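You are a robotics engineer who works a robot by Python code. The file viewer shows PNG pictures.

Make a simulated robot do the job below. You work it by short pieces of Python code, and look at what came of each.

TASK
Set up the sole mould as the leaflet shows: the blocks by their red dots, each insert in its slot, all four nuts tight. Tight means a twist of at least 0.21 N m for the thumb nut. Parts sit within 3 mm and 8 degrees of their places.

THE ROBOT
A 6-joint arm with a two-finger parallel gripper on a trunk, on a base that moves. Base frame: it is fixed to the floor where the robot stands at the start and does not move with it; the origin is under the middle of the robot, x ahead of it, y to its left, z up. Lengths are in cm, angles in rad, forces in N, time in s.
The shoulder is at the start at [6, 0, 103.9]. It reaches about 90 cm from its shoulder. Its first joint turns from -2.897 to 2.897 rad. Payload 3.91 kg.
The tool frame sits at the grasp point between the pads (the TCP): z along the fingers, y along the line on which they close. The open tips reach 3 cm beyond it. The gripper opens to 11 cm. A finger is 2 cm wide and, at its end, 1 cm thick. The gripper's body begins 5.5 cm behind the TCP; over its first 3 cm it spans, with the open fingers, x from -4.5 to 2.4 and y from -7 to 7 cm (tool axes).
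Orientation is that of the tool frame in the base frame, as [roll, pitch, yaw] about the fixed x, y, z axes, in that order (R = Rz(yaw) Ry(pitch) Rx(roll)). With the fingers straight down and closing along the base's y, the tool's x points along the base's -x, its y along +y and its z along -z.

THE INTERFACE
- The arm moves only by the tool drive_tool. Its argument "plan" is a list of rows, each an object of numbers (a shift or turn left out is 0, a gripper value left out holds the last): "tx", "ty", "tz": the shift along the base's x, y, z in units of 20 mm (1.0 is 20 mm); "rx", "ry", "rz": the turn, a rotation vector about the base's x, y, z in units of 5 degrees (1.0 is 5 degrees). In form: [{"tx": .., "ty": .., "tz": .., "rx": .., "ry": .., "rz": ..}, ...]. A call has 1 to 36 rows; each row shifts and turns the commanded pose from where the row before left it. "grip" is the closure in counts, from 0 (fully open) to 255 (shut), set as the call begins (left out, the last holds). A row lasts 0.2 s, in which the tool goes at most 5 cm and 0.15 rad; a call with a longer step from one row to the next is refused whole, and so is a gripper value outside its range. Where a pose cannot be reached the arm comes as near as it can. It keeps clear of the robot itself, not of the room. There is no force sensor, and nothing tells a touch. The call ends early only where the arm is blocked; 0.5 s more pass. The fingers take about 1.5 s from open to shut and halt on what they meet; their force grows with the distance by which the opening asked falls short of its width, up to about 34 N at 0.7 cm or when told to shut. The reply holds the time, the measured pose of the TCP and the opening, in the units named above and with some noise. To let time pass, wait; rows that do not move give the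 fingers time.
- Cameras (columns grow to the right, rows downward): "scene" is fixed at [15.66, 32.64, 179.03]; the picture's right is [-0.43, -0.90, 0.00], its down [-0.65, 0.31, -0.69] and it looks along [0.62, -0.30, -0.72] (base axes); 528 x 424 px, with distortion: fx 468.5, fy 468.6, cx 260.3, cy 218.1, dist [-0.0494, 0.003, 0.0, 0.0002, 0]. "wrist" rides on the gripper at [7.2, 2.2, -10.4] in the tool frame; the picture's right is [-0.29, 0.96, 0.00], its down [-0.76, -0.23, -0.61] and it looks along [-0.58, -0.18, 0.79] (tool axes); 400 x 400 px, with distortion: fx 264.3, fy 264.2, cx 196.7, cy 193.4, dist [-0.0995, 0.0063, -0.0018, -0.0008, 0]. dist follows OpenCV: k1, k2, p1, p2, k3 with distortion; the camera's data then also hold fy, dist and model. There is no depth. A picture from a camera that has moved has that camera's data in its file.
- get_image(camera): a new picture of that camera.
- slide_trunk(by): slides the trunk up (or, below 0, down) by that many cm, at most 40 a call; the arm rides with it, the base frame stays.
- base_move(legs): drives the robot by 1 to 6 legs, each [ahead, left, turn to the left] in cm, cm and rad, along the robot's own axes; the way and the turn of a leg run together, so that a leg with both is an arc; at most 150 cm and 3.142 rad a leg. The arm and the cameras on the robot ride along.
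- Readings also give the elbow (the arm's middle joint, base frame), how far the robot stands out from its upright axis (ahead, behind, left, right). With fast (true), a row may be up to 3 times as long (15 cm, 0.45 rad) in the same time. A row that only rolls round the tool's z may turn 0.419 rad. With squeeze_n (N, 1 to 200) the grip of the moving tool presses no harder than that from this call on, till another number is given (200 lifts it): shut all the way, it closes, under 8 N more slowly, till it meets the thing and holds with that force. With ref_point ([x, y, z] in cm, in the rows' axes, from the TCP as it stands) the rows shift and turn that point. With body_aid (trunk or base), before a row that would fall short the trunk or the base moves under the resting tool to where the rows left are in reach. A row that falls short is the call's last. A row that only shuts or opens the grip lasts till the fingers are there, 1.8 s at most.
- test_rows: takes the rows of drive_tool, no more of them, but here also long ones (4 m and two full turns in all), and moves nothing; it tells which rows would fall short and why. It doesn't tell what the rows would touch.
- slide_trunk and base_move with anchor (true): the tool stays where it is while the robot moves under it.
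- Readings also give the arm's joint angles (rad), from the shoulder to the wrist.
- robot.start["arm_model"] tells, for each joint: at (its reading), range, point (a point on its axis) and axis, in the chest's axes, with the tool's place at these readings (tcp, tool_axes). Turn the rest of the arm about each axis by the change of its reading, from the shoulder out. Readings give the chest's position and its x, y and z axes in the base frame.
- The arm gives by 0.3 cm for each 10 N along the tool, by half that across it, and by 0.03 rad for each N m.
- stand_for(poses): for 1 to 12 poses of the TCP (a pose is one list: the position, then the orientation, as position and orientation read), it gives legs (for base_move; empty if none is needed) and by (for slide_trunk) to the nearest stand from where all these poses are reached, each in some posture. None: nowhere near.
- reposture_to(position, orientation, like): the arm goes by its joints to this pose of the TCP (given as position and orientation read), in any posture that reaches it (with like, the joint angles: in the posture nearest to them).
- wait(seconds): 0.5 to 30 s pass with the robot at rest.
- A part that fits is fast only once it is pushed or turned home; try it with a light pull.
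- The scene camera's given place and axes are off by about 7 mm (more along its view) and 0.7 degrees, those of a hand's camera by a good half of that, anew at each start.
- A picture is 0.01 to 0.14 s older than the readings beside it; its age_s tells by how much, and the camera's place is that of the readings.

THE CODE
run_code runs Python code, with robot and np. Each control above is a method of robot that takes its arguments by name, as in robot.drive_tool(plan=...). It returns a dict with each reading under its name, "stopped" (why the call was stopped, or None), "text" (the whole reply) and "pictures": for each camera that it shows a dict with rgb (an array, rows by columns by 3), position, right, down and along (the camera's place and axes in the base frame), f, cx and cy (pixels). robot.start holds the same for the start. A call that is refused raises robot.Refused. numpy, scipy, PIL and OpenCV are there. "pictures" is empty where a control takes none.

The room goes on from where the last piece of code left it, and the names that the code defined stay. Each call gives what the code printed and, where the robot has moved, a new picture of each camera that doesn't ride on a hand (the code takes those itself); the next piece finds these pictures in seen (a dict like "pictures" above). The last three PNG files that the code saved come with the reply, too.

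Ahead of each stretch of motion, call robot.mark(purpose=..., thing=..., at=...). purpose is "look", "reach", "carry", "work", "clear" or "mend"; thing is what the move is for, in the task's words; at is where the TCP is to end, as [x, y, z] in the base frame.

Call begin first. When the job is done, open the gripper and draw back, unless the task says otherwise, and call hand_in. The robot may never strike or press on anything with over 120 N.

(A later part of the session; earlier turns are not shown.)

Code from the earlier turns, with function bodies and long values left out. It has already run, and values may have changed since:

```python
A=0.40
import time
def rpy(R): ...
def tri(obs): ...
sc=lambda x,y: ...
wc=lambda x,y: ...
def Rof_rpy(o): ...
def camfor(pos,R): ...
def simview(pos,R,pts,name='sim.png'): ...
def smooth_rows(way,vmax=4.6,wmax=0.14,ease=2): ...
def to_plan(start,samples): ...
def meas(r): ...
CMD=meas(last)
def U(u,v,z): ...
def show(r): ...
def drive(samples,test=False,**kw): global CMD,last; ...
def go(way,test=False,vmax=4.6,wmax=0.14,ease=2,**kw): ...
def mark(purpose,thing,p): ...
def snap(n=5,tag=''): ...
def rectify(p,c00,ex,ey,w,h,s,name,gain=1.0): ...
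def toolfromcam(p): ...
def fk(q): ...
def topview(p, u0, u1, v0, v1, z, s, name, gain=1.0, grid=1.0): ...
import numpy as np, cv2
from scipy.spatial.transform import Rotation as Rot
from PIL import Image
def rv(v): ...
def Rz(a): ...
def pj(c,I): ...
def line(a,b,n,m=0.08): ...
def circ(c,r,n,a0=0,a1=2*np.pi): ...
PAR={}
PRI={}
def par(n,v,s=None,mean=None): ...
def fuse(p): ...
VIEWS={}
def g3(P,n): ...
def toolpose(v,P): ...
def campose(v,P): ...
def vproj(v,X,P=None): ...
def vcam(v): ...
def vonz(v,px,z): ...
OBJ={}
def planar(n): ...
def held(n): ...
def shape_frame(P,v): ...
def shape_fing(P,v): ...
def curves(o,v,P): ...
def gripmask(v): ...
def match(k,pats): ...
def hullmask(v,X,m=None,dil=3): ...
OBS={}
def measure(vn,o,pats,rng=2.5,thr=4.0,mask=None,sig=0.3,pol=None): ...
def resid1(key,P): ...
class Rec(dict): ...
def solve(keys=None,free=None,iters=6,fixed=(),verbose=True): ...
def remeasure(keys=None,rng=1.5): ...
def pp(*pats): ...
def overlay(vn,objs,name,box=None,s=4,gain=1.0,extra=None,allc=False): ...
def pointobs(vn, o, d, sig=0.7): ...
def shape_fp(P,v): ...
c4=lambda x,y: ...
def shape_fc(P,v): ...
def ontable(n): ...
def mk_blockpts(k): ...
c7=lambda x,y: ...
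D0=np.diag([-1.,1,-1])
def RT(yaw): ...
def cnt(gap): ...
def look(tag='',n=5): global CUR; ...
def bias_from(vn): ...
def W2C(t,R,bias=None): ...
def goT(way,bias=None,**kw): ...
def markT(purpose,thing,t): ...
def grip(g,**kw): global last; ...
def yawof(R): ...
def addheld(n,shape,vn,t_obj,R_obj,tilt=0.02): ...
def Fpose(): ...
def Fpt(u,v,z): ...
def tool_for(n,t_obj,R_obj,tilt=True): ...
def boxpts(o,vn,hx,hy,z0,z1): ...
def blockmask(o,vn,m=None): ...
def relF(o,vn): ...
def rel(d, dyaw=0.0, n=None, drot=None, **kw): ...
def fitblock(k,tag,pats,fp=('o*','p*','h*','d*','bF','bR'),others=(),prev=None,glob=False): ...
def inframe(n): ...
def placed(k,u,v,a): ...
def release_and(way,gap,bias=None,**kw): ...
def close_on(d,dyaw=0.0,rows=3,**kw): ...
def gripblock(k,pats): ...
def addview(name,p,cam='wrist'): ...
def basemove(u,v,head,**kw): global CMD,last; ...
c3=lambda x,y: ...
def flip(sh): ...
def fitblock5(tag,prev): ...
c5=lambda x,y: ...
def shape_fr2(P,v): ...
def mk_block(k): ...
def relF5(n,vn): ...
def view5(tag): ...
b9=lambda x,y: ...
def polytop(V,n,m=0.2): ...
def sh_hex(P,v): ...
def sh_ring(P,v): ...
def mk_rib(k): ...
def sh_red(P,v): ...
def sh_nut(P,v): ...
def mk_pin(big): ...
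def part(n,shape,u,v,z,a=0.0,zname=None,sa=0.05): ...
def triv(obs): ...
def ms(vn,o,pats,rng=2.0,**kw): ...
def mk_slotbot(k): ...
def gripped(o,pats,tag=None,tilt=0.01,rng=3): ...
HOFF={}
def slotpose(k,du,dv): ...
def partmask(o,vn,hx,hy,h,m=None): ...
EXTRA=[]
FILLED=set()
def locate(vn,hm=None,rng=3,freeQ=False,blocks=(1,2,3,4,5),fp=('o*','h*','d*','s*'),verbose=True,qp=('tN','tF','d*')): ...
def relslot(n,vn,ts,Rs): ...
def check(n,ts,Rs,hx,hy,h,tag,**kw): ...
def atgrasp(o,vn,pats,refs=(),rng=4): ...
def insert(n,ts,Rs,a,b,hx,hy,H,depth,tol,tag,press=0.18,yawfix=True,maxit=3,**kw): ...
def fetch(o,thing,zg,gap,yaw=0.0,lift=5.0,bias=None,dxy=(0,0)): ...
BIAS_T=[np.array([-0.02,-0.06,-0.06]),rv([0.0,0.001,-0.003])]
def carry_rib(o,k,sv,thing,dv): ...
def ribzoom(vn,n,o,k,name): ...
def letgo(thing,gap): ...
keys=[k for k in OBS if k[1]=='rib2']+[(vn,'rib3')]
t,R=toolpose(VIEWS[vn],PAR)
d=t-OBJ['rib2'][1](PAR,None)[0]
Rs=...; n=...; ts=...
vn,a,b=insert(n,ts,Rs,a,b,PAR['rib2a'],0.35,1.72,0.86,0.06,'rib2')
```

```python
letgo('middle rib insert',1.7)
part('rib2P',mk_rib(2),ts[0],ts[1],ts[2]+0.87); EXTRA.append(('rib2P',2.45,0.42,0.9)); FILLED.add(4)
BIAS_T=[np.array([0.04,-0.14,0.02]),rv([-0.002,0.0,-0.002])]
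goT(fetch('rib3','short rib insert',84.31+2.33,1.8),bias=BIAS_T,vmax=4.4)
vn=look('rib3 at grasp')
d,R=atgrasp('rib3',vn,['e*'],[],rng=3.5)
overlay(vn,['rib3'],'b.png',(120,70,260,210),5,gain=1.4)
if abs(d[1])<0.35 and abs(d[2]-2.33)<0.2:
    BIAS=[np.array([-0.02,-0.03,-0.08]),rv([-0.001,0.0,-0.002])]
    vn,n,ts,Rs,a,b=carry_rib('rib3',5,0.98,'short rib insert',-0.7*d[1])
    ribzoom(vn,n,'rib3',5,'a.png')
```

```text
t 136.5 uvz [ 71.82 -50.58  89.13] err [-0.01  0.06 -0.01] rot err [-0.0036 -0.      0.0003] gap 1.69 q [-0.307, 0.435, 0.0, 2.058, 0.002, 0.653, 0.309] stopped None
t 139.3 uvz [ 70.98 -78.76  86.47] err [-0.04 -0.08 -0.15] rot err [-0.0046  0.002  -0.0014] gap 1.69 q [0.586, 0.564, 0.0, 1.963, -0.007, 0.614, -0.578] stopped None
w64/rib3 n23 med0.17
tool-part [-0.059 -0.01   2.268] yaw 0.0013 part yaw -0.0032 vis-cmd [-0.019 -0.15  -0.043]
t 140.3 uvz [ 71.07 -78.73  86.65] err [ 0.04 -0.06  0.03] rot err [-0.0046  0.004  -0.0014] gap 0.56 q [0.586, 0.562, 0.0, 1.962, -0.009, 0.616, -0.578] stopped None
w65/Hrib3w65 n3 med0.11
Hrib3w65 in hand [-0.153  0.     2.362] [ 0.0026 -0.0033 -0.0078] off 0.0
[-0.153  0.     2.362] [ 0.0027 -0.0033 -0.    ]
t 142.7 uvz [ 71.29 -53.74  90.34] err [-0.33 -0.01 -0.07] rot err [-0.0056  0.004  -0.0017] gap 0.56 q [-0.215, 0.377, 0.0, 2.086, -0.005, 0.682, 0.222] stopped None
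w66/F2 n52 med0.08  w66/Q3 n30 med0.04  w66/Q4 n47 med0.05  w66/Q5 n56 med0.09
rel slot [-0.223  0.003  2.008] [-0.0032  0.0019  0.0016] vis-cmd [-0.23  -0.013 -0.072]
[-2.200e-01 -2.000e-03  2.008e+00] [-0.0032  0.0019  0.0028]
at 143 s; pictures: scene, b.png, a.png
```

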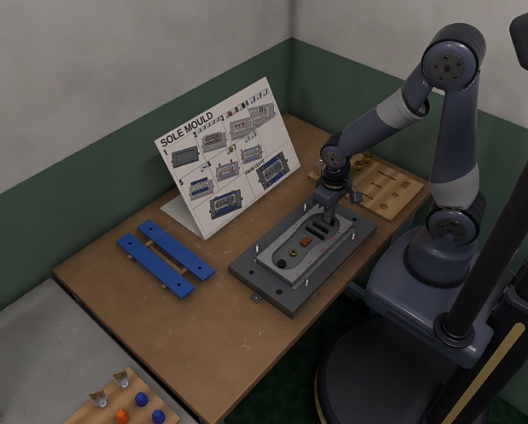

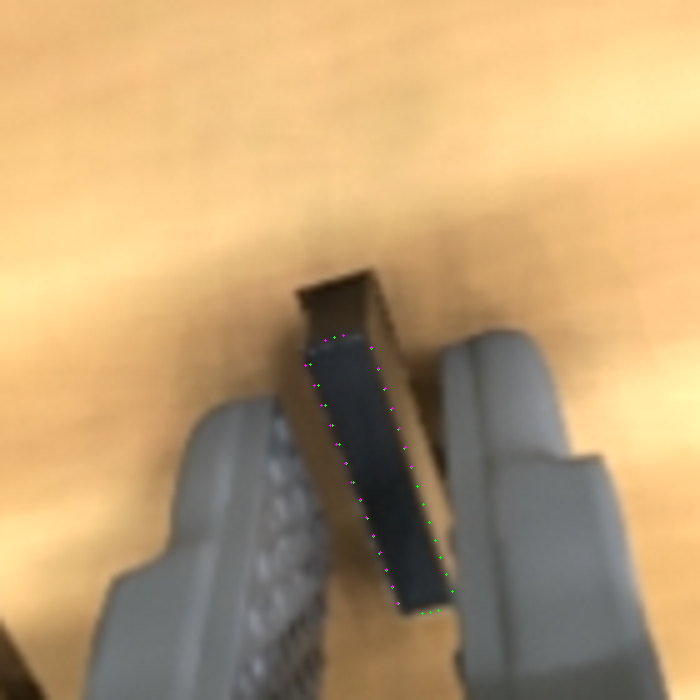

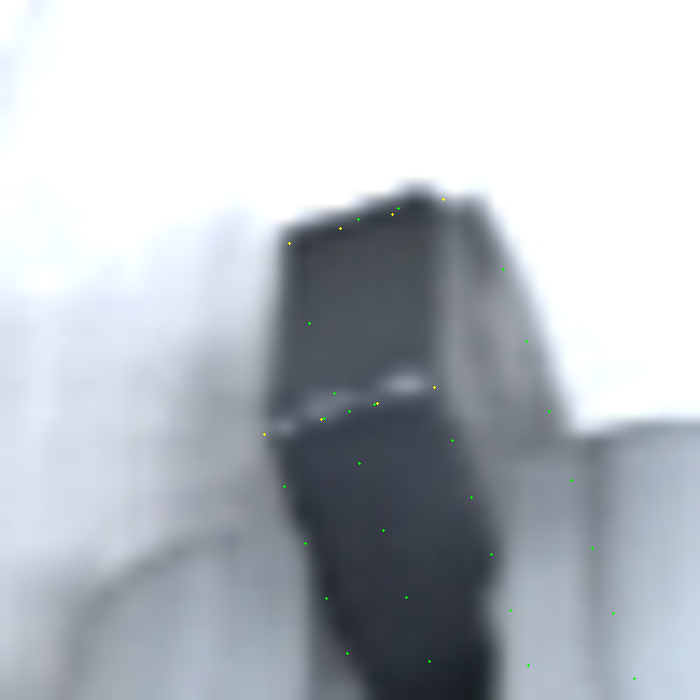

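```python
PAR[n+'_tx']+=0.06; a,b=relslot(n,vn,ts,Rs)
vn,a,b=insert(n,ts,Rs,a,b,PAR['rib3a'],0.35,1.72,0.86,0.06,'rib3')
overlay(vn,[n],'a.png',(130,70,270,220),5,1.8)
```

```text
t 143.6 uvz [ 71.43 -53.78  90.28] err [-0.33 -0.06  0.01] rot err [-0.0056  0.004   0.0012] gap 0.56 q [-0.213, 0.382, 0.0, 2.08, -0.005, 0.682, 0.22] stopped None
rel slot [-0.067  0.033  1.94 ] [-0.0033  0.0008  0.0032] vis-cmd [-0.159  0.011 -0.002]
t 144.2 uvz [ 71.74 -53.75  90.11] err [-0.08  0.   -0.09] rot err [-0.0056  0.004   0.0044] gap 0.56 q [-0.209, 0.389, 0.0, 2.075, -0.005, 0.681, 0.216] stopped None
rel slot [ 0.136 -0.016  1.842] [-0.0034  0.0009  0.0038] vis-cmd [-0.016 -0.008 -0.029]
t 144.8 uvz [ 71.59 -53.74  90.18] err [-0.1  -0.01 -0.02] rot err [-0.0056  0.003   0.0012] gap 0.56 q [-0.211, 0.386, 0.0, 2.08, -0.005, 0.679, 0.229] stopped None
rel slot [-0.059 -0.04   1.829] [-0.004   0.0016 -0.0057] vis-cmd [-0.087 -0.044 -0.043]
t 146.1 uvz [ 71.58 -53.75  89.29] err [-0.16 -0.04  0.24] rot err [-0.0056  0.003  -0.0045] gap 0.56 q [-0.211, 0.417, 0.0, 2.082, -0.007, 0.648, 0.23] stopped None
rel slot [ 0.047 -0.013  0.907] [-0.0057 -0.0005 -0.0059] vis-cmd [-0.027 -0.04   0.184]
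at 146 s; pictures: scene, a.png
```

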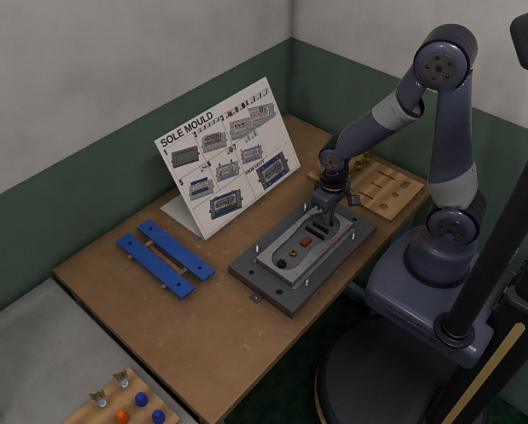

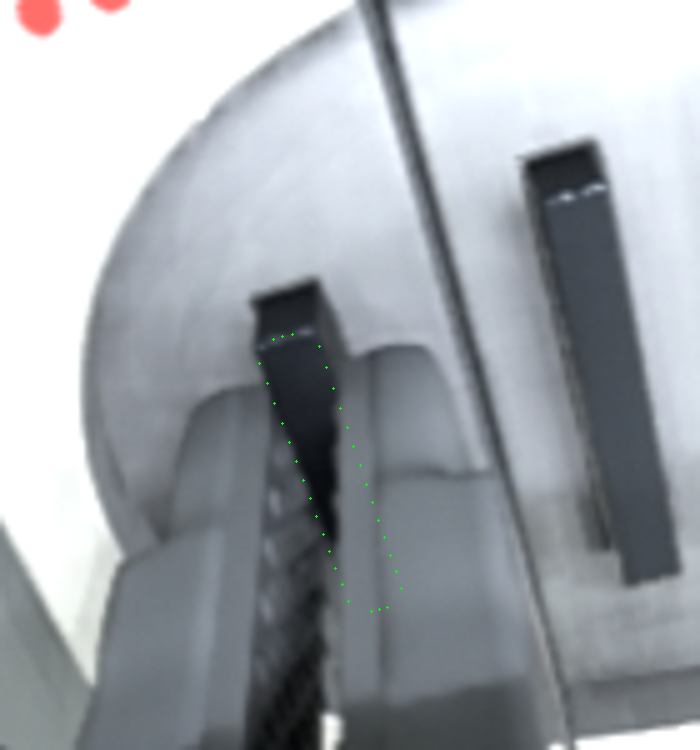

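```python
letgo('short rib insert',1.7)
part('rib3P',mk_rib(3),ts[0],ts[1],ts[2]+0.87); EXTRA.append(('rib3P',1.87,0.42,0.9)); FILLED.add(5)
def mk_bar(i):
    def sh(P,v):
        a,b,t=P['bara'],P['barb'],P['bart']; hv=P['bar%dhv'%i]
        return {'eL':line((-a,b,0),(a,b,0),40,.02),'eR':line((-a,-b,0),(a,-b,0),40,.02),'eN':line((-a,-b,0),(-a,b,0),10,.12),'eF':line((a,-b,0),(a,b,0),10,.12),
                'uL':line((-a,b,-t),(a,b,-t),30,.02),'uR':line((-a,-b,-t),(a,-b,-t),30,.02),'uN':line((-a,-b,-t),(-a,b,-t),10,.12),
                'hN':circ((-P['barh'],hv,0),P['barr'],14),'hF':circ((P['barh'],hv,0),P['barr'],14)}
    return sh
print(triv([('w20',c3(274,267)),('w9',c3(123,679)),('S0',c7(727,521)),('w3',c4(463,1036))]),triv([('w20',c3(511,737)),('S0',c7(386,233))]))
print(triv([('w20',c3(74,341)),('S0',c7(873,406))]),triv([('w21',c4(235,739)),('w22',c3(29,718)),('S0',c7(529,132))]))
```

```text
t 146.7 uvz [ 71.86 -53.77  89.09] err [ 0.13 -0.06  0.04] rot err [-0.0086  0.004   0.0035] gap 1.68 q [-0.213, 0.421, 0.0, 2.082, -0.009, 0.642, 0.223] stopped None
(array([ 88.73, -16.98,  82.08]), [20.56, 14.08, 8.18, 31.84]) (array([106.98, -14.14,  84.67]), [0.44, 0.21])
(array([ 87.74, -21.15,  83.83]), [0.19, 0.07]) (array([107.68, -21.52,  83.85]), [0.24, 0.28, 0.05])
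at 147 s; pictures: scene
```

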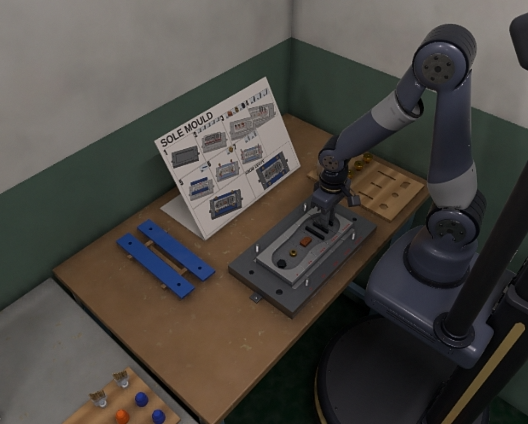

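```python
h1=vonz(VIEWS['w20'],[c3(274,267),c3(511,737)],83.85); print(h1)
for k_,x in dict(bara=13.5,barb=2.25,bart=1.0,barh=10.0,barr=0.46,bar1hv=0,bar2hv=0).items(): par(k_,x,0.4)
cA=h1.mean(0); part('bar1',mk_bar(1),cA[0],cA[1],83.85,np.arctan2(h1[1,1]-h1[0,1],h1[1,0]-h1[0,0]),zname='bar_z'); part('bar2',mk_bar(2),97.71,-21.335,83.85,-0.0186,zname='bar_z')
K=[]
ms('w20','bar1',['e*','h*'],rng=4); ms('w20','bar2',['eL','eR','eN','hN'],rng=4); ms('w21','bar1',['eL','eR','eF'],rng=4); ms('w21','bar2',['eL','eR','eF','hF'],rng=4)
ms('w9','bar1',['eL','eR','eN','hN'],rng=4); ms('w22','bar1',['eL','eR','eF'],rng=4); ms('w22','bar2',['eL','eF','hF'],rng=4); ms('S0','bar1',['eR','eF','h*','eL'],rng=1.5); ms('S0','bar2',['eR','eF','h*'],rng=1.5)
ms('w3','bar2',['eN','hN'],rng=3)
fr=['bar*','w20_*','w21_*','w22_*']; KK=K+[('w20','B4'),('w21','B4'),('w22','B4')]
solve(KK,free=fr,verbose=False); remeasure(K,1.5); solve(KK,free=fr,verbose=False); remeasure(K,1.0); solve(KK,free=fr); pp('bar*')
overlay('w20',['bar1','bar2'],'a.png',(0,20,220,280),5,1.3,allc=True); overlay('w9',['bar1'],'b.png',(0,160,110,290),8,1.3,allc=True)
```

```text
[[ 87.83908903 -14.11455528  83.85      ]
 [107.84806957 -14.48298914  83.85      ]]
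w20/bar1 n94 med0.11  w20/bar2 n57 med0.06  w21/bar1 n46 med0.06  w21/bar2 n52 med0.06  w9/bar1 n34 med0.25  w22/bar1 n23 med0.07  w22/bar2 n26 med0.11  S0/bar1 n118 med0.14  S0/bar2 n78 med0.09  w3/bar2 n13 med0.24  w20/B4 n73 med0.18  w21/B4 n151 med0.13  w22/B4 n135 med0.12
bara=13.523(0.0088) barb=2.164(0.0025) bart=1(0.4) barh=10.024(0.0074) barr=0.4424(0.0036) bar1hv=-0.01761(0.0081) bar2hv=0.004441(0.0087) bar1_u=97.754(0.011) bar1_v=-14.296(0.0081) bar1_a=-0.01697(0.00051) bar_z=83.898(0.013) bar2_u=97.644(0.012) bar2_v=-21.310(0.012) bar2_a=-0.01717(0.00072)
at 147 s; pictures: a.png, b.png
```

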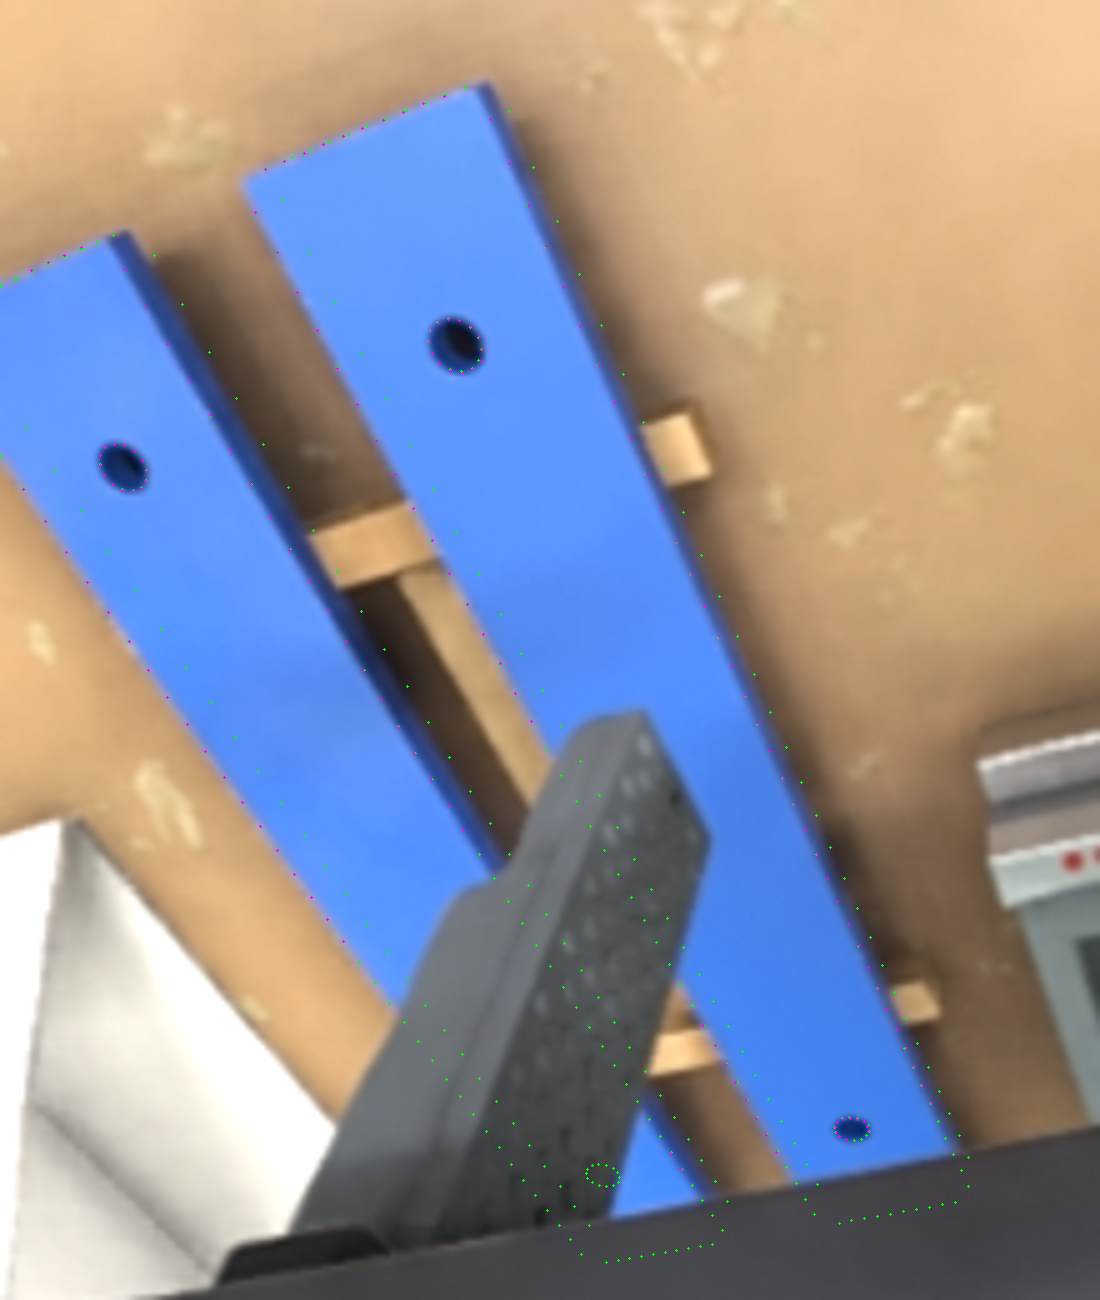

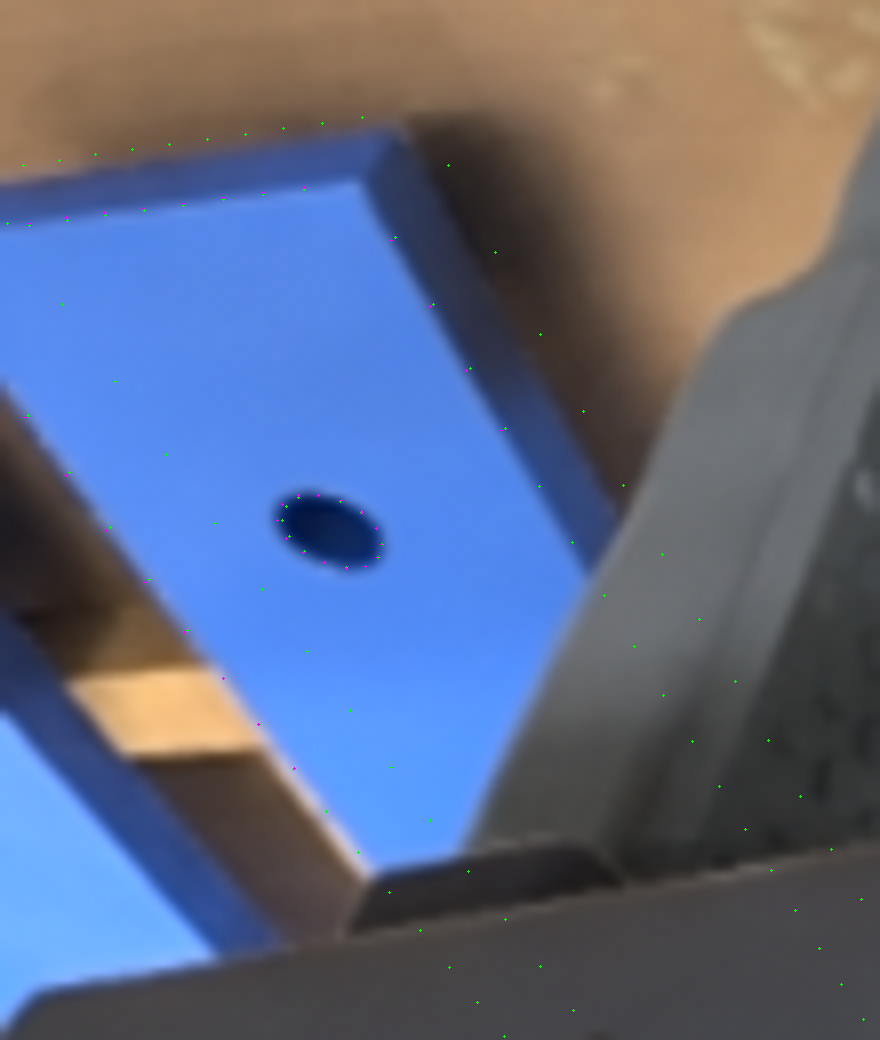

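```python
par('bart',0.7,0.3); measure('w9','bar1',['eL','eR','eN','hN','uN','uL'],rng=1.5); solve([('w9','bar1')],free=['bart']); pp('bart')
t0,R0=toolpose(VIEWS[CUR],PAR)
markT('reach','clamp bar',[97.64,-21.3,86.45])
goT([(t0+[0,0,3],R0),(np.array([71.5,-56.5,98.0]),R0)],vmax=4.0)
r=basemove(33,-45,A)
vn=look('mould after inserts')
keys=locate(vn,freeQ=True); pp('Q*',vn+'_*')
for o in ('hexP','ringP','redP','rib1P','rib2P','rib3P'):
    par(o+'_z',PAR[o+'_z'],0.03); measure(vn,o,['e*'],rng=2); solve([(vn,o)],free=[o+'_*'],verbose=False)
    tf,Rf=Fpose(); print(o,(Rf.T@(OBJ[o][1](PAR,None)[0]-tf)).round(2),round(PAR[o+'_a'],3))
overlay(vn,['F2'],'a.png',s=4)
```

```text
w9/bar1 n47 med0.22
bart=0.7487(0.012)
t 148.3 uvz [ 71.3  -56.43  98.09] err [-0.22  0.04  0.01] rot err [-0.0053 -0.0038 -0.0035] gap 1.67 q [-0.131, 0.164, 0.0, 2.016, -0.016, 0.96, 0.152] stopped None
pred-meas [[-0.36  0.14 -0.05]] [0.0049 0.0072 0.0125]
leg [-4.1  15.39 -0.  ] base [[ 32.64 -45.23   0.  ]] 0.407
t 150.0 uvz [ 67.35 -41.19  98.03] err [-0.05  0.06 -0.05] rot err [-0.0073 -0.0047 -0.0014] gap 1.67 q [-0.131, 0.164, 0.0, 2.016, -0.016, 0.96, 0.154] stopped None
w71/F2 n263 med0.13  w71/Q1 n58 med0.14  w71/Q2 n26 med0.16  w71/Q3 n34 med0.14  w71/Q4 n36 med0.21  w71/Q5 n77 med0.18
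Q1_u=-0.02469(0.0079) Q1_v=10.529(0.0069) Q1_a=0.0005548(0.0013) Q2_u=0.01111(0.0077) Q2_v=5.329(0.016) Q2_a=-0.001469(0.0018) Q3_u=0.02609(0.0074) Q3_v=0.1269(0.015) Q3_a=0.005072(0.0018) Q4_u=0.02448(0.0077) Q4_v=-5.144(0.015) Q4_a=-0.0009202(0.0018) Q5_u=0.03975(0.008) Q5_v=-10.518(0.0092) Q5_a=-0.00103(0.0015) w71_tx=-0.01215(0.0074) w71_rx=0.001289(0.00035) w71_ty=0.02377(0.0075) w71_ry=-0.0002011(0.00055) w71_tz=0.01574(0.0049) w71_rz=0.0003357(0.00023)
hexP [0.01 9.96 1.7 ] 0.008
ringP [-0.01  5.33  1.72] 0.0
redP [0.07 0.08 1.73] 0.008
rib1P [ 0.07 -3.84  1.74] 0.004
rib2P [ 0.03 -6.39  1.73] -0.001
rib3P [ 0.05 -9.48  1.74] -0.003
at 150 s; pictures: scene, a.png
```

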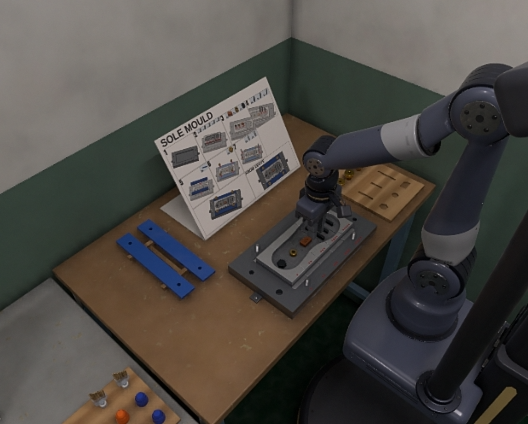

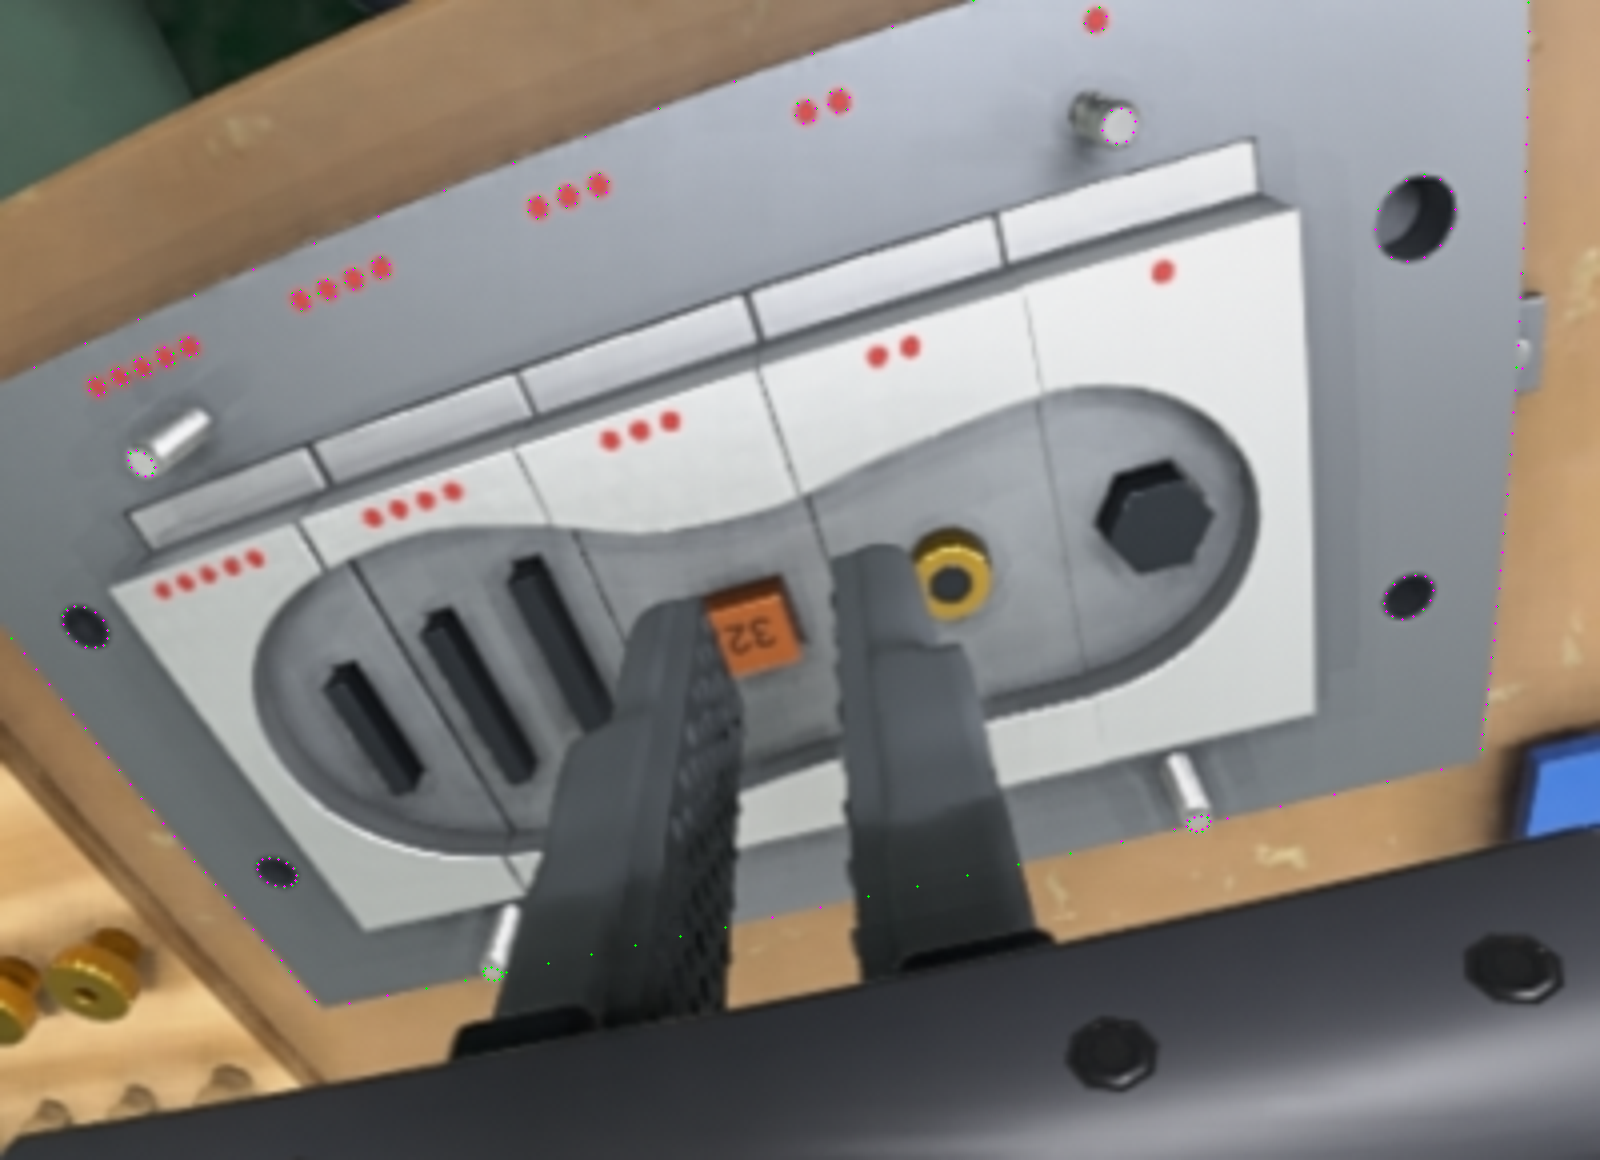

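```python
def sil(c,r,z0,z1,cam,n=6):
    d=cam[:2]-np.array(c[:2]); L=np.linalg.norm(d); d/=L; p=np.array([-d[1],d[0]]); k=r/L; out=[]
    for s in (1,-1):
        q=np.array(c[:2])+r*(k*d+s*np.sqrt(1-k*k)*p); out.append(line((q[0],q[1],z0),(q[0],q[1],z1),n,0.0))
    return out
def sh_stud(P,v):
    t,R=OBJ['F'][1](P,v); cam=R.T@(campose(v,P)[0]-t); C={}
    for k,(su,sv) in dict(NL=(-1,1),NR=(-1,-1),FL=(1,1),FR=(1,-1)).items():
        c_=(su*P['Fsu'],sv*P['Fsv'],P['Fsh']); C['t'+k]=circ(c_,P['Fsr'],14); C['a'+k],C['b'+k]=sil(c_,P['FsR'],0.3,1.9,cam)
    return C
par('FsR',0.37,0.1); OBJ['ST']=(sh_stud,planar('F'))
K=[]
for vv,pats in (('w24',['tNR','aNR','bNR']),('w26',['tNR','aNR','bNR']),('w55',['aNR','bNR']),('w37',['aNL','bNL','aFL','bFL']),('w44',['aNL','bNL']),('w2',['aNL','bNL','aNR','bNR','tFL']),('w71',['aNL','bNL','aNR','bNR','aFL','bFL'])): ms(vv,'ST',pats,rng=1.5)
keys=[k for k in OBS if k[1] in ('F','F2','ST','G','Gc') or (k[1][0]=='Q' and int(k[0][1:])>=37)]
t1=time.time(); solve(keys,fixed=['B*','H*','C*','R*','S1*','S2*','S3*','Sb','Q*'],verbose=False,iters=3); print(time.time()-t1)
remeasure(K,1.0); solve([k for k in keys if k[1] in ('F','F2','ST')],free=['Fs*'],verbose=False); solve(K,free=[]) if False else None
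pp('he*','F*','G*')
Image.fromarray(np.hstack([overlay('w26',['ST'],None,(0,10,70,70),10,1.1),overlay('w37',['ST'],None,(295,85,365,145),10,1.0)])).save('a.png')
```

```text
23.158286333084106
he_tx=-0.1608(0.0096) he_rx=0.001385(0.0003) he_ty=0.03986(0.0078) he_ry=0.003086(0.00048) he_tz=0.6354(0.035) he_rz=0.001796(0.00053) F_u=71.739(0.0095) F_v=-44.280(0.0079) F_z=85.106(0.036) F_a=-0.002052(0.00065) Fa=10.509(0.0029) Fb=18.565(0.0039) Fpa=6.858(0.0021) Fpb=13.114(0.0035) Fd=1.606(0.0031) Fhu=4.503(0.0017) Fhv=16.255(0.0033) FhR=0.8389(0.0018) Fhr=0.6314(0.001) Fsu=8.104(0.0014) Fsv=10.034(0.0024) Fsh=2.395(0.0039) Fsr=0.2953(0.0011) Fdu=-9.607(0.002) Fpitch=5.221(0.0016) Fds=0.6539(0.0014) Fdr=0.2072(0.00083) Gg=0.04935(0.007) Gw=0.9529(0.011) Gz=2.995(0.03) Gtap=0.002484(0.019) hexr=1.156(0.0081) hex_u=64.607(0.013) hex_v=-72.298(0.043) hex_a=0.004716(0.013) hex_z=84.284(0.079) hexP_u=71.763(0.018) hexP_v=-34.321(0.01) hexP_a=0.007927(0.022) hexP_z=86.807(0.029) FsR=0.394(0.0019)
at 150 s; pictures: a.png
```

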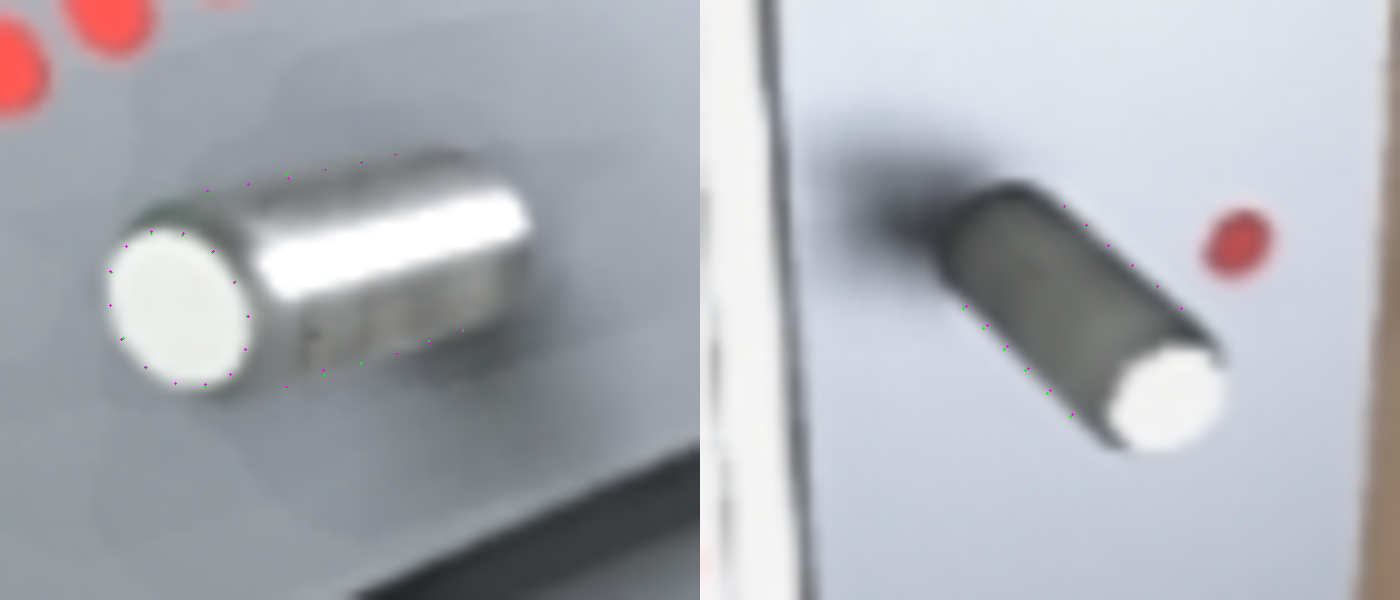

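```python
print(vonz(VIEWS['w20'],[c3(386,316),c3(413,306),c3(427,343),c3(400,352),c3(186,381),c3(243,362),c3(263,396),c3(204,413)],83.15).round(2).tolist())
print(vonz(VIEWS['w21'],[c4(493,515),c4(527,506),c4(546,550),c4(513,560),c4(242,590),c4(318,570),c4(341,608),c4(265,630)],83.15).round(2).tolist())
BIAS=[np.array([0.05,0.0,0.05]),rv([-0.003,0.0,0.0])]
g=np.array([PAR['bar2_u'],PAR['bar2_v'],PAR['bar_z']+2.52]); a=PAR['bar2_a']
t0,R0=toolpose(VIEWS[vn],PAR)
way=[(np.array([84,-23,96.0]),RT(a)),(g+[0,0,7.5],RT(a))]
goT(way,test=True); goT(way,grip=cnt(5.5))
vn=look('bar2 high')
overlay(vn,['bar1','bar2'],'a.png',s=4)
```

```text
[[90.19, -11.96, 83.15], [90.16, -11.06, 83.15], [91.33, -11.12, 83.15], [91.34, -12.03, 83.15], [90.07, -18.98, 83.15], [90.11, -16.86, 83.15], [91.32, -16.84, 83.15], [91.22, -19.03, 83.15]]
[[104.17, -12.19, 83.15], [104.2, -11.32, 83.15], [105.37, -11.35, 83.15], [105.38, -12.23, 83.15], [104.08, -19.23, 83.15], [104.19, -17.03, 83.15], [105.3, -17.02, 83.15], [105.27, -19.3, 83.15]]
11 every row is in reach
t 152.7 uvz [ 97.69 -21.23  93.8 ] err [ 0.09  0.08 -0.07] rot err [-0.0046 -0.002  -0.0032] gap 5.46 q [-0.38, 1.089, 0.0, 0.665, -0.003, 1.382, 0.401] stopped None
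at 153 s; pictures: scene, a.png
```

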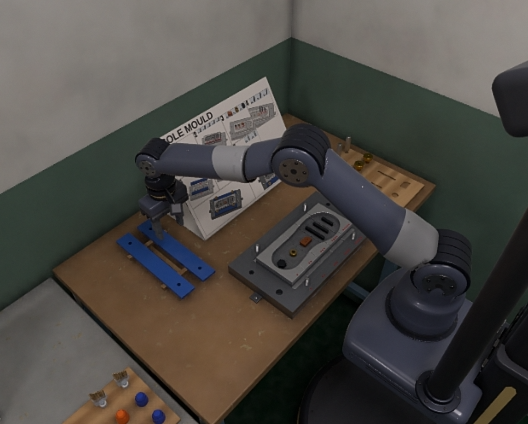

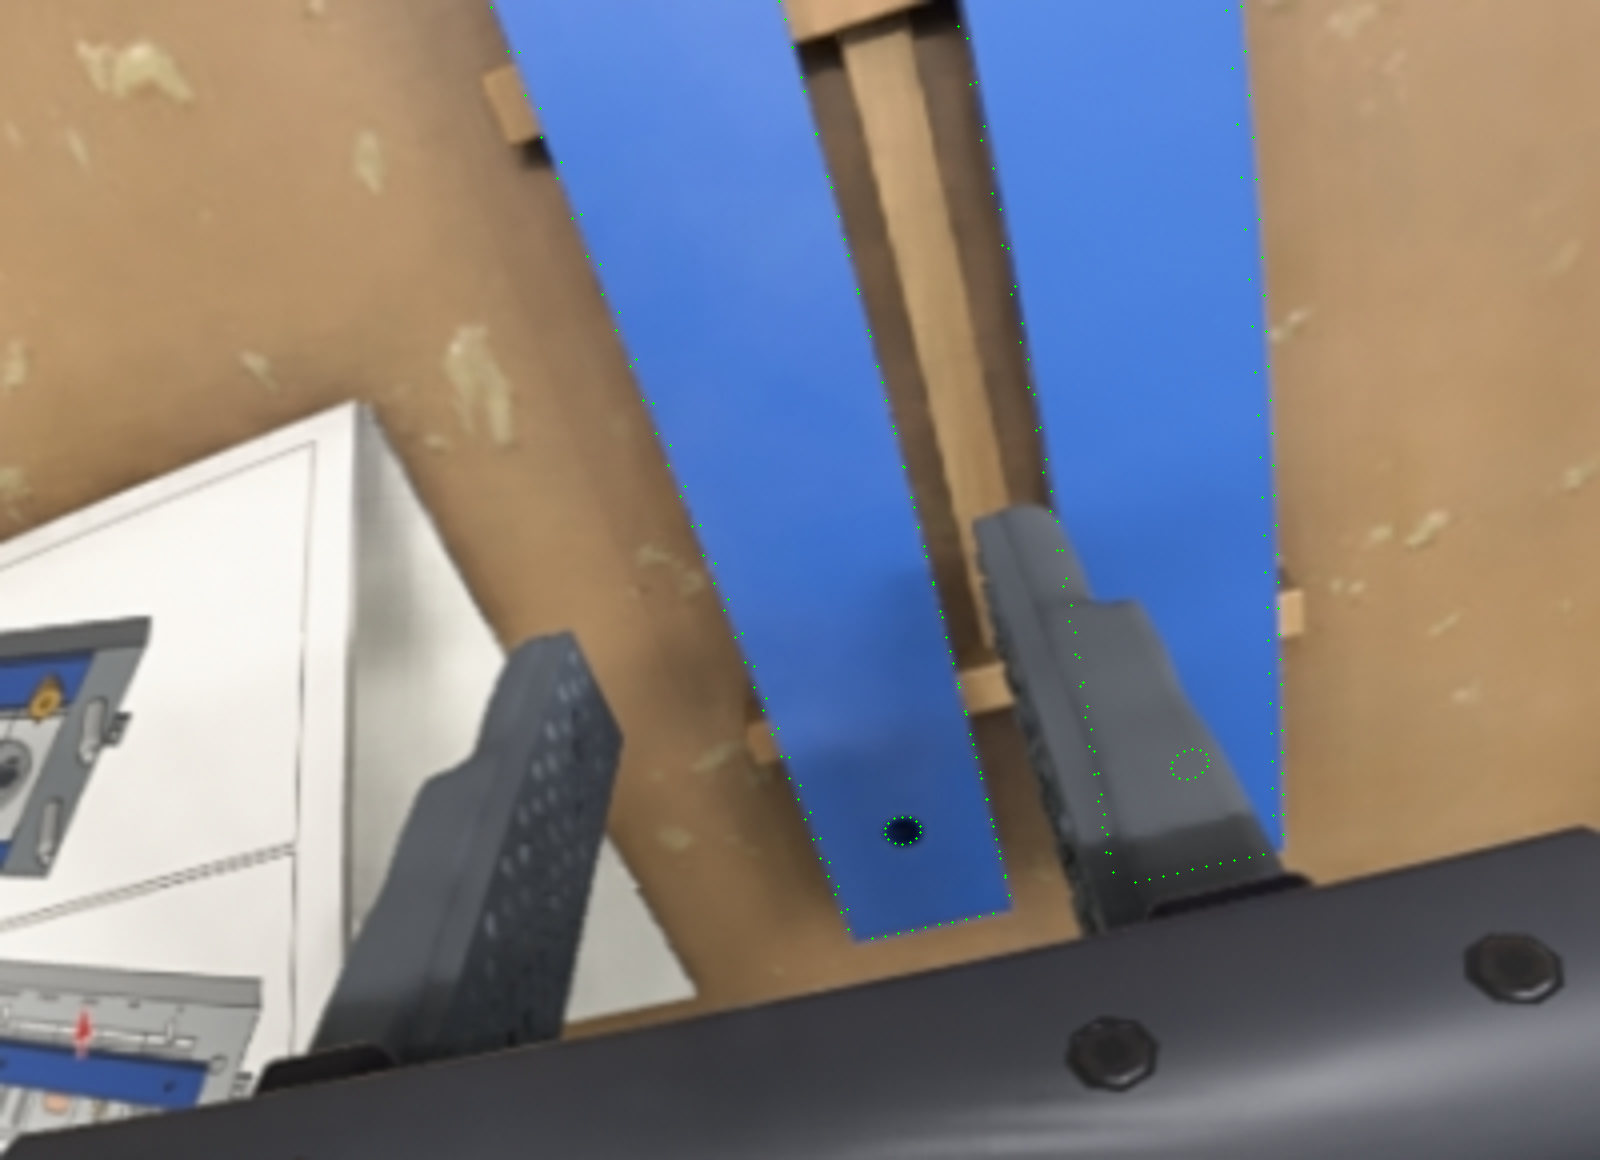

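```python
def sh_rest(P,v):
    C={}; s,w_,L=P['rest_s'],P['rest_w'],P['rest_L']
    for nm,sg in (('N',-1),('F',1)):
        for e,o in (('n',-w_),('f',w_)):
            x=sg*s+o
            C['m'+nm+e]=line((x,-0.9,0),(x,0.9,0),6,.1); C['l'+nm+e]=line((x,L-0.6,0),(x,L-0.1,0),3,.1); C['r'+nm+e]=line((x,-L+0.1,0),(x,-L+0.6,0),3,.1)
        C['l'+nm+'e']=line((sg*s-w_,L,0),(sg*s+w_,L,0),3,.3); C['r'+nm+'e']=line((sg*s-w_,-L,0),(sg*s+w_,-L,0),3,.3)
    return C
for k_,x in dict(rest_s=7.02,rest_w=.58,rest_L=6.6).items(): par(k_,x,0.2)
part('rest',sh_rest,97.72,-17.8,83.15,-0.017); par('rest_z',83.15,0.05)
K=[]
ms('w20','rest',['mN*','lN*','lF*'],rng=2.5); ms('w21','rest',['mF*','lF*'],rng=2.5); ms('w22','rest',['mF*','lFn','lFe'],rng=2.5); ms('w9','rest',['mN*'],rng=2.5)
ms(vn,'rest',['mNf','rNf','rNe','lF*','mF*'],rng=2.5); ms(vn,'bar2',['eL','eR','eF','hF'],rng=2); ms(vn,'bar1',['eL','eR'],rng=2)
def barkeys(): return [k for k in OBS if k[1] in ('bar1','bar2','rest')]+[('w20','B4'),('w21','B4'),('w22','B4'),('w9','B2')]
frb=['bar*','rest*','w20_*','w21_*','w22_*','w9_*',vn+'_*']
solve(barkeys(),free=frb,verbose=False); remeasure(K,1.0); solve(barkeys(),free=frb,verbose=False); pp('bar*','rest*',vn+'_*')
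b0=bias_from(vn); print(b0[0],Rot.from_matrix(b0[1]).as_rotvec())
g=np.array([PAR['bar2_u'],PAR['bar2_v'],PAR['bar_z']+2.52]); a=PAR['bar2_a']
goT([(g,RT(a))],bias=b0,vmax=2.5)
vn=look('bar2 at grasp'); K=[]
ms(vn,'rest',['m*','r*','l*'],rng=3); ms(vn,'bar2',['eL','eR'],rng=3); ms(vn,'bar1',['eL','eR'],rng=3)
solve(K,free=[vn+'_*'],verbose=False); remeasure(K,1.0); solve(K,free=[vn+'_*']); pp(vn+'_*')
t,R=toolpose(VIEWS[vn],PAR); d=t-OBJ['bar2'][1](PAR,None)[0]; print(d,Rot.from_matrix(R@D0@Rz(-a)).as_rotvec())
overlay(vn,['bar1','bar2','rest'],'a.png',s=4)
```

```text
bara=13.515(0.0083) barb=2.156(0.0021) bart=0.7454(0.015) barh=10.019(0.0071) barr=0.4421(0.0032) bar1hv=-0.0101(0.0078) bar2hv=0.006163(0.0072) bar1_u=97.749(0.011) bar1_v=-14.241(0.0076) bar1_a=-0.01775(0.00051) bar_z=83.962(0.013) bar2_u=97.631(0.011) bar2_v=-21.235(0.011) bar2_a=-0.01782(0.00063) w72_tx=-0.07698(0.019) w72_rx=0.001288(0.0012) w72_ty=0.03313(0.016) w72_ry=-0.001228(0.0011) w72_tz=0.05159(0.018) w72_rz=0.0008458(0.00065) rest_s=7.023(0.0059) rest_w=0.5939(0.0037) rest_L=6.473(0.011) rest_u=97.718(0.0098) rest_v=-17.719(0.013) rest_a=-0.01582(0.00097) rest_z=83.097(0.019)
[ 0.09096664  0.14452803 -0.0281155 ] [-0.00311808 -0.00452837 -0.00116075]
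t 154.1 uvz [ 97.59 -21.24  86.44] err [ 0.05  0.14 -0.07] rot err [-0.0048 -0.0085 -0.0037] gap 5.46 q [-0.379, 1.171, 0.0, 0.731, -0.003, 1.234, 0.401] stopped None
w73/rest n21 med0.19  w73/bar2 n42 med0.14  w73/bar1 n27 med0.18
w73_tx=-0.09615(0.0056) w73_rx=0.002007(0.0011) w73_ty=-0.01102(0.0049) w73_ry=0.0004732(0.00098) w73_tz=0.1345(0.0076) w73_rz=0.0006269(0.0005)
[-0.13326273 -0.03603281  2.62392982] [ 0.0005464  -0.00364596 -0.00086613]
at 154 s; pictures: scene, a.png
```

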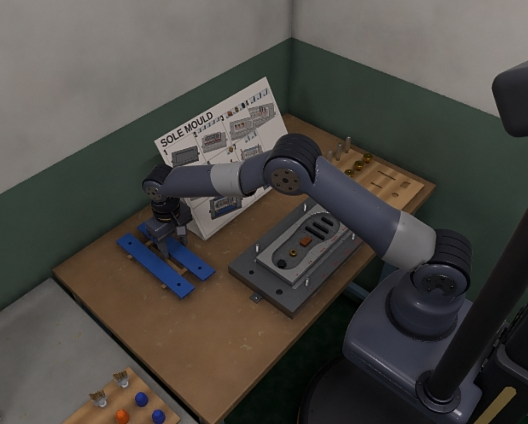

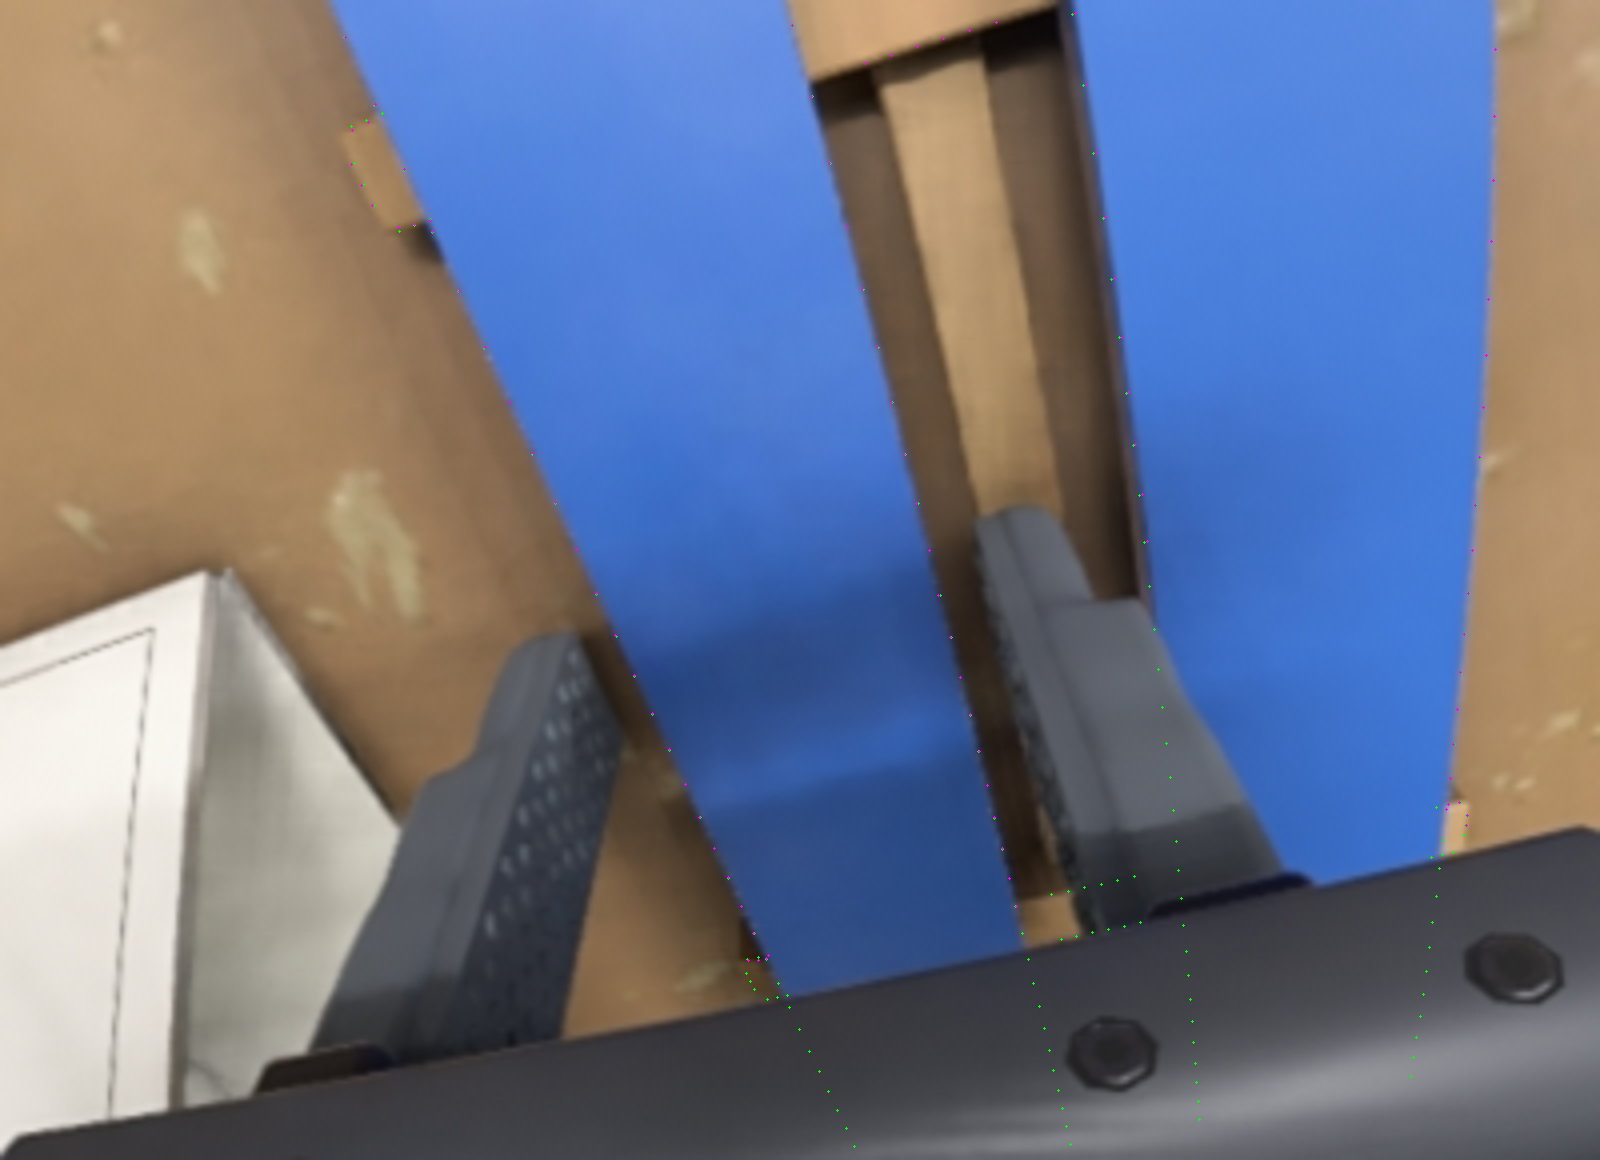

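```python
solve(barkeys(),free=frb+['w73_*'],verbose=False); pp('bar_z','bar2*','w73_*')
r=close_on([0.1,0.02,-0.1])
def gripbar(o,other):
    vn=look(o+' gripped'); K.clear()
    ms(vn,'rest',['m*','r*','l*'],rng=3)
    if other: ms(vn,other,['eL','eR'],rng=3)
    ms(vn,o,['eL','eR'],rng=3)
    solve(K,free=[vn+'_*'],verbose=False); remeasure(K,1.0); solve(K,free=[vn+'_*'])
    OBS.pop((vn,o)); n='H'+o+vn; addheld(n,OBJ[o][0],vn,*OBJ[o][1](PAR,None),tilt=0.003); HOFF[n]=0
    PRI[n+'_tx']=(PAR[n+'_tx'],0.002); PRI[n+'_tz']=(PAR[n+'_tz'],0.03)
    measure(vn,n,['eL','eR'],rng=2); solve([(vn,n)],free=[n+'*']); print(n,g3(PAR,n+'_t').round(3),g3(PAR,n+'_r').round(4)); return vn,n
vn,n=gripbar('bar2','bar1')
t0,R0=toolpose(VIEWS[vn],PAR)
def barway(n,su,t0,R0):
    th,Rh=tool_for(n,Fpt(su*PAR['Fsu'],0,PAR['Fsh']+PAR['bart']+0.35),Fpose()[1]@Rz(np.pi/2),tilt=False)
    return th,Rh
th,Rh=barway(n,1,t0,R0); zt=94.0
way=[(t0+[0,0,3],R0),(np.array([t0[0]-3,t0[1],zt]),R0),(np.array([85,-23,zt]),RT(0.55)),(np.array([th[0]+0.5,th[1]+3,zt]),Rh),(th+[0,0,1.5],Rh),(th,Rh)]
def leafclear(way,t0,R0):
    dmin=99
    for t,R in smooth_rows([(t0,R0)]+way,1.0,0.03):
        X=t+np.array([(x,y,3.0) for x in np.linspace(-13.6,13.6,15) for y in (-2.2,2.2)])@R.T
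        du=(94.5+np.maximum(X[:,2]-82,0)*0.55)-X[:,0]; dv=X[:,1]+29.3
        dmin=min(dmin,np.min(np.hypot(np.maximum(du,0),np.maximum(dv,0))))
    return dmin
print('leaflet clearance',leafclear(way,t0,R0),th)
goT(way,test=True,vmax=3.5,wmax=0.12)
```

```text
bar2hv=0.006381(0.0072) bar_z=83.953(0.013) bar2_u=97.636(0.01) bar2_v=-21.241(0.011) bar2_a=-0.01759(0.00058) w73_tx=-0.09137(0.012) w73_rx=0.002492(0.0011) w73_ty=-0.01877(0.011) w73_ry=0.00023(0.0011) w73_tz=0.1229(0.014) w73_rz=0.0009578(0.00066)
t 155.1 uvz [ 97.7  -21.24  86.41] err [ 0.06  0.12 -0.  ] rot err [-0.0058 -0.0065 -0.0037] gap 4.27 q [-0.38, 1.18, 0.0, 0.716, -0.005, 1.243, 0.403] stopped None
w74/rest n20 med0.14  w74/bar1 n27 med0.13  w74/bar2 n26 med0.07
w74/Hbar2w74 n26 med0.06
Hbar2w74 [ 0.024 -0.009  2.604] [0.0006 0.001  0.0001]
leaflet clearance 5.620977448481327 [ 79.83348699 -44.27230485  91.19950845]
20 every row is in reach
at 155 s; pictures: scene
```

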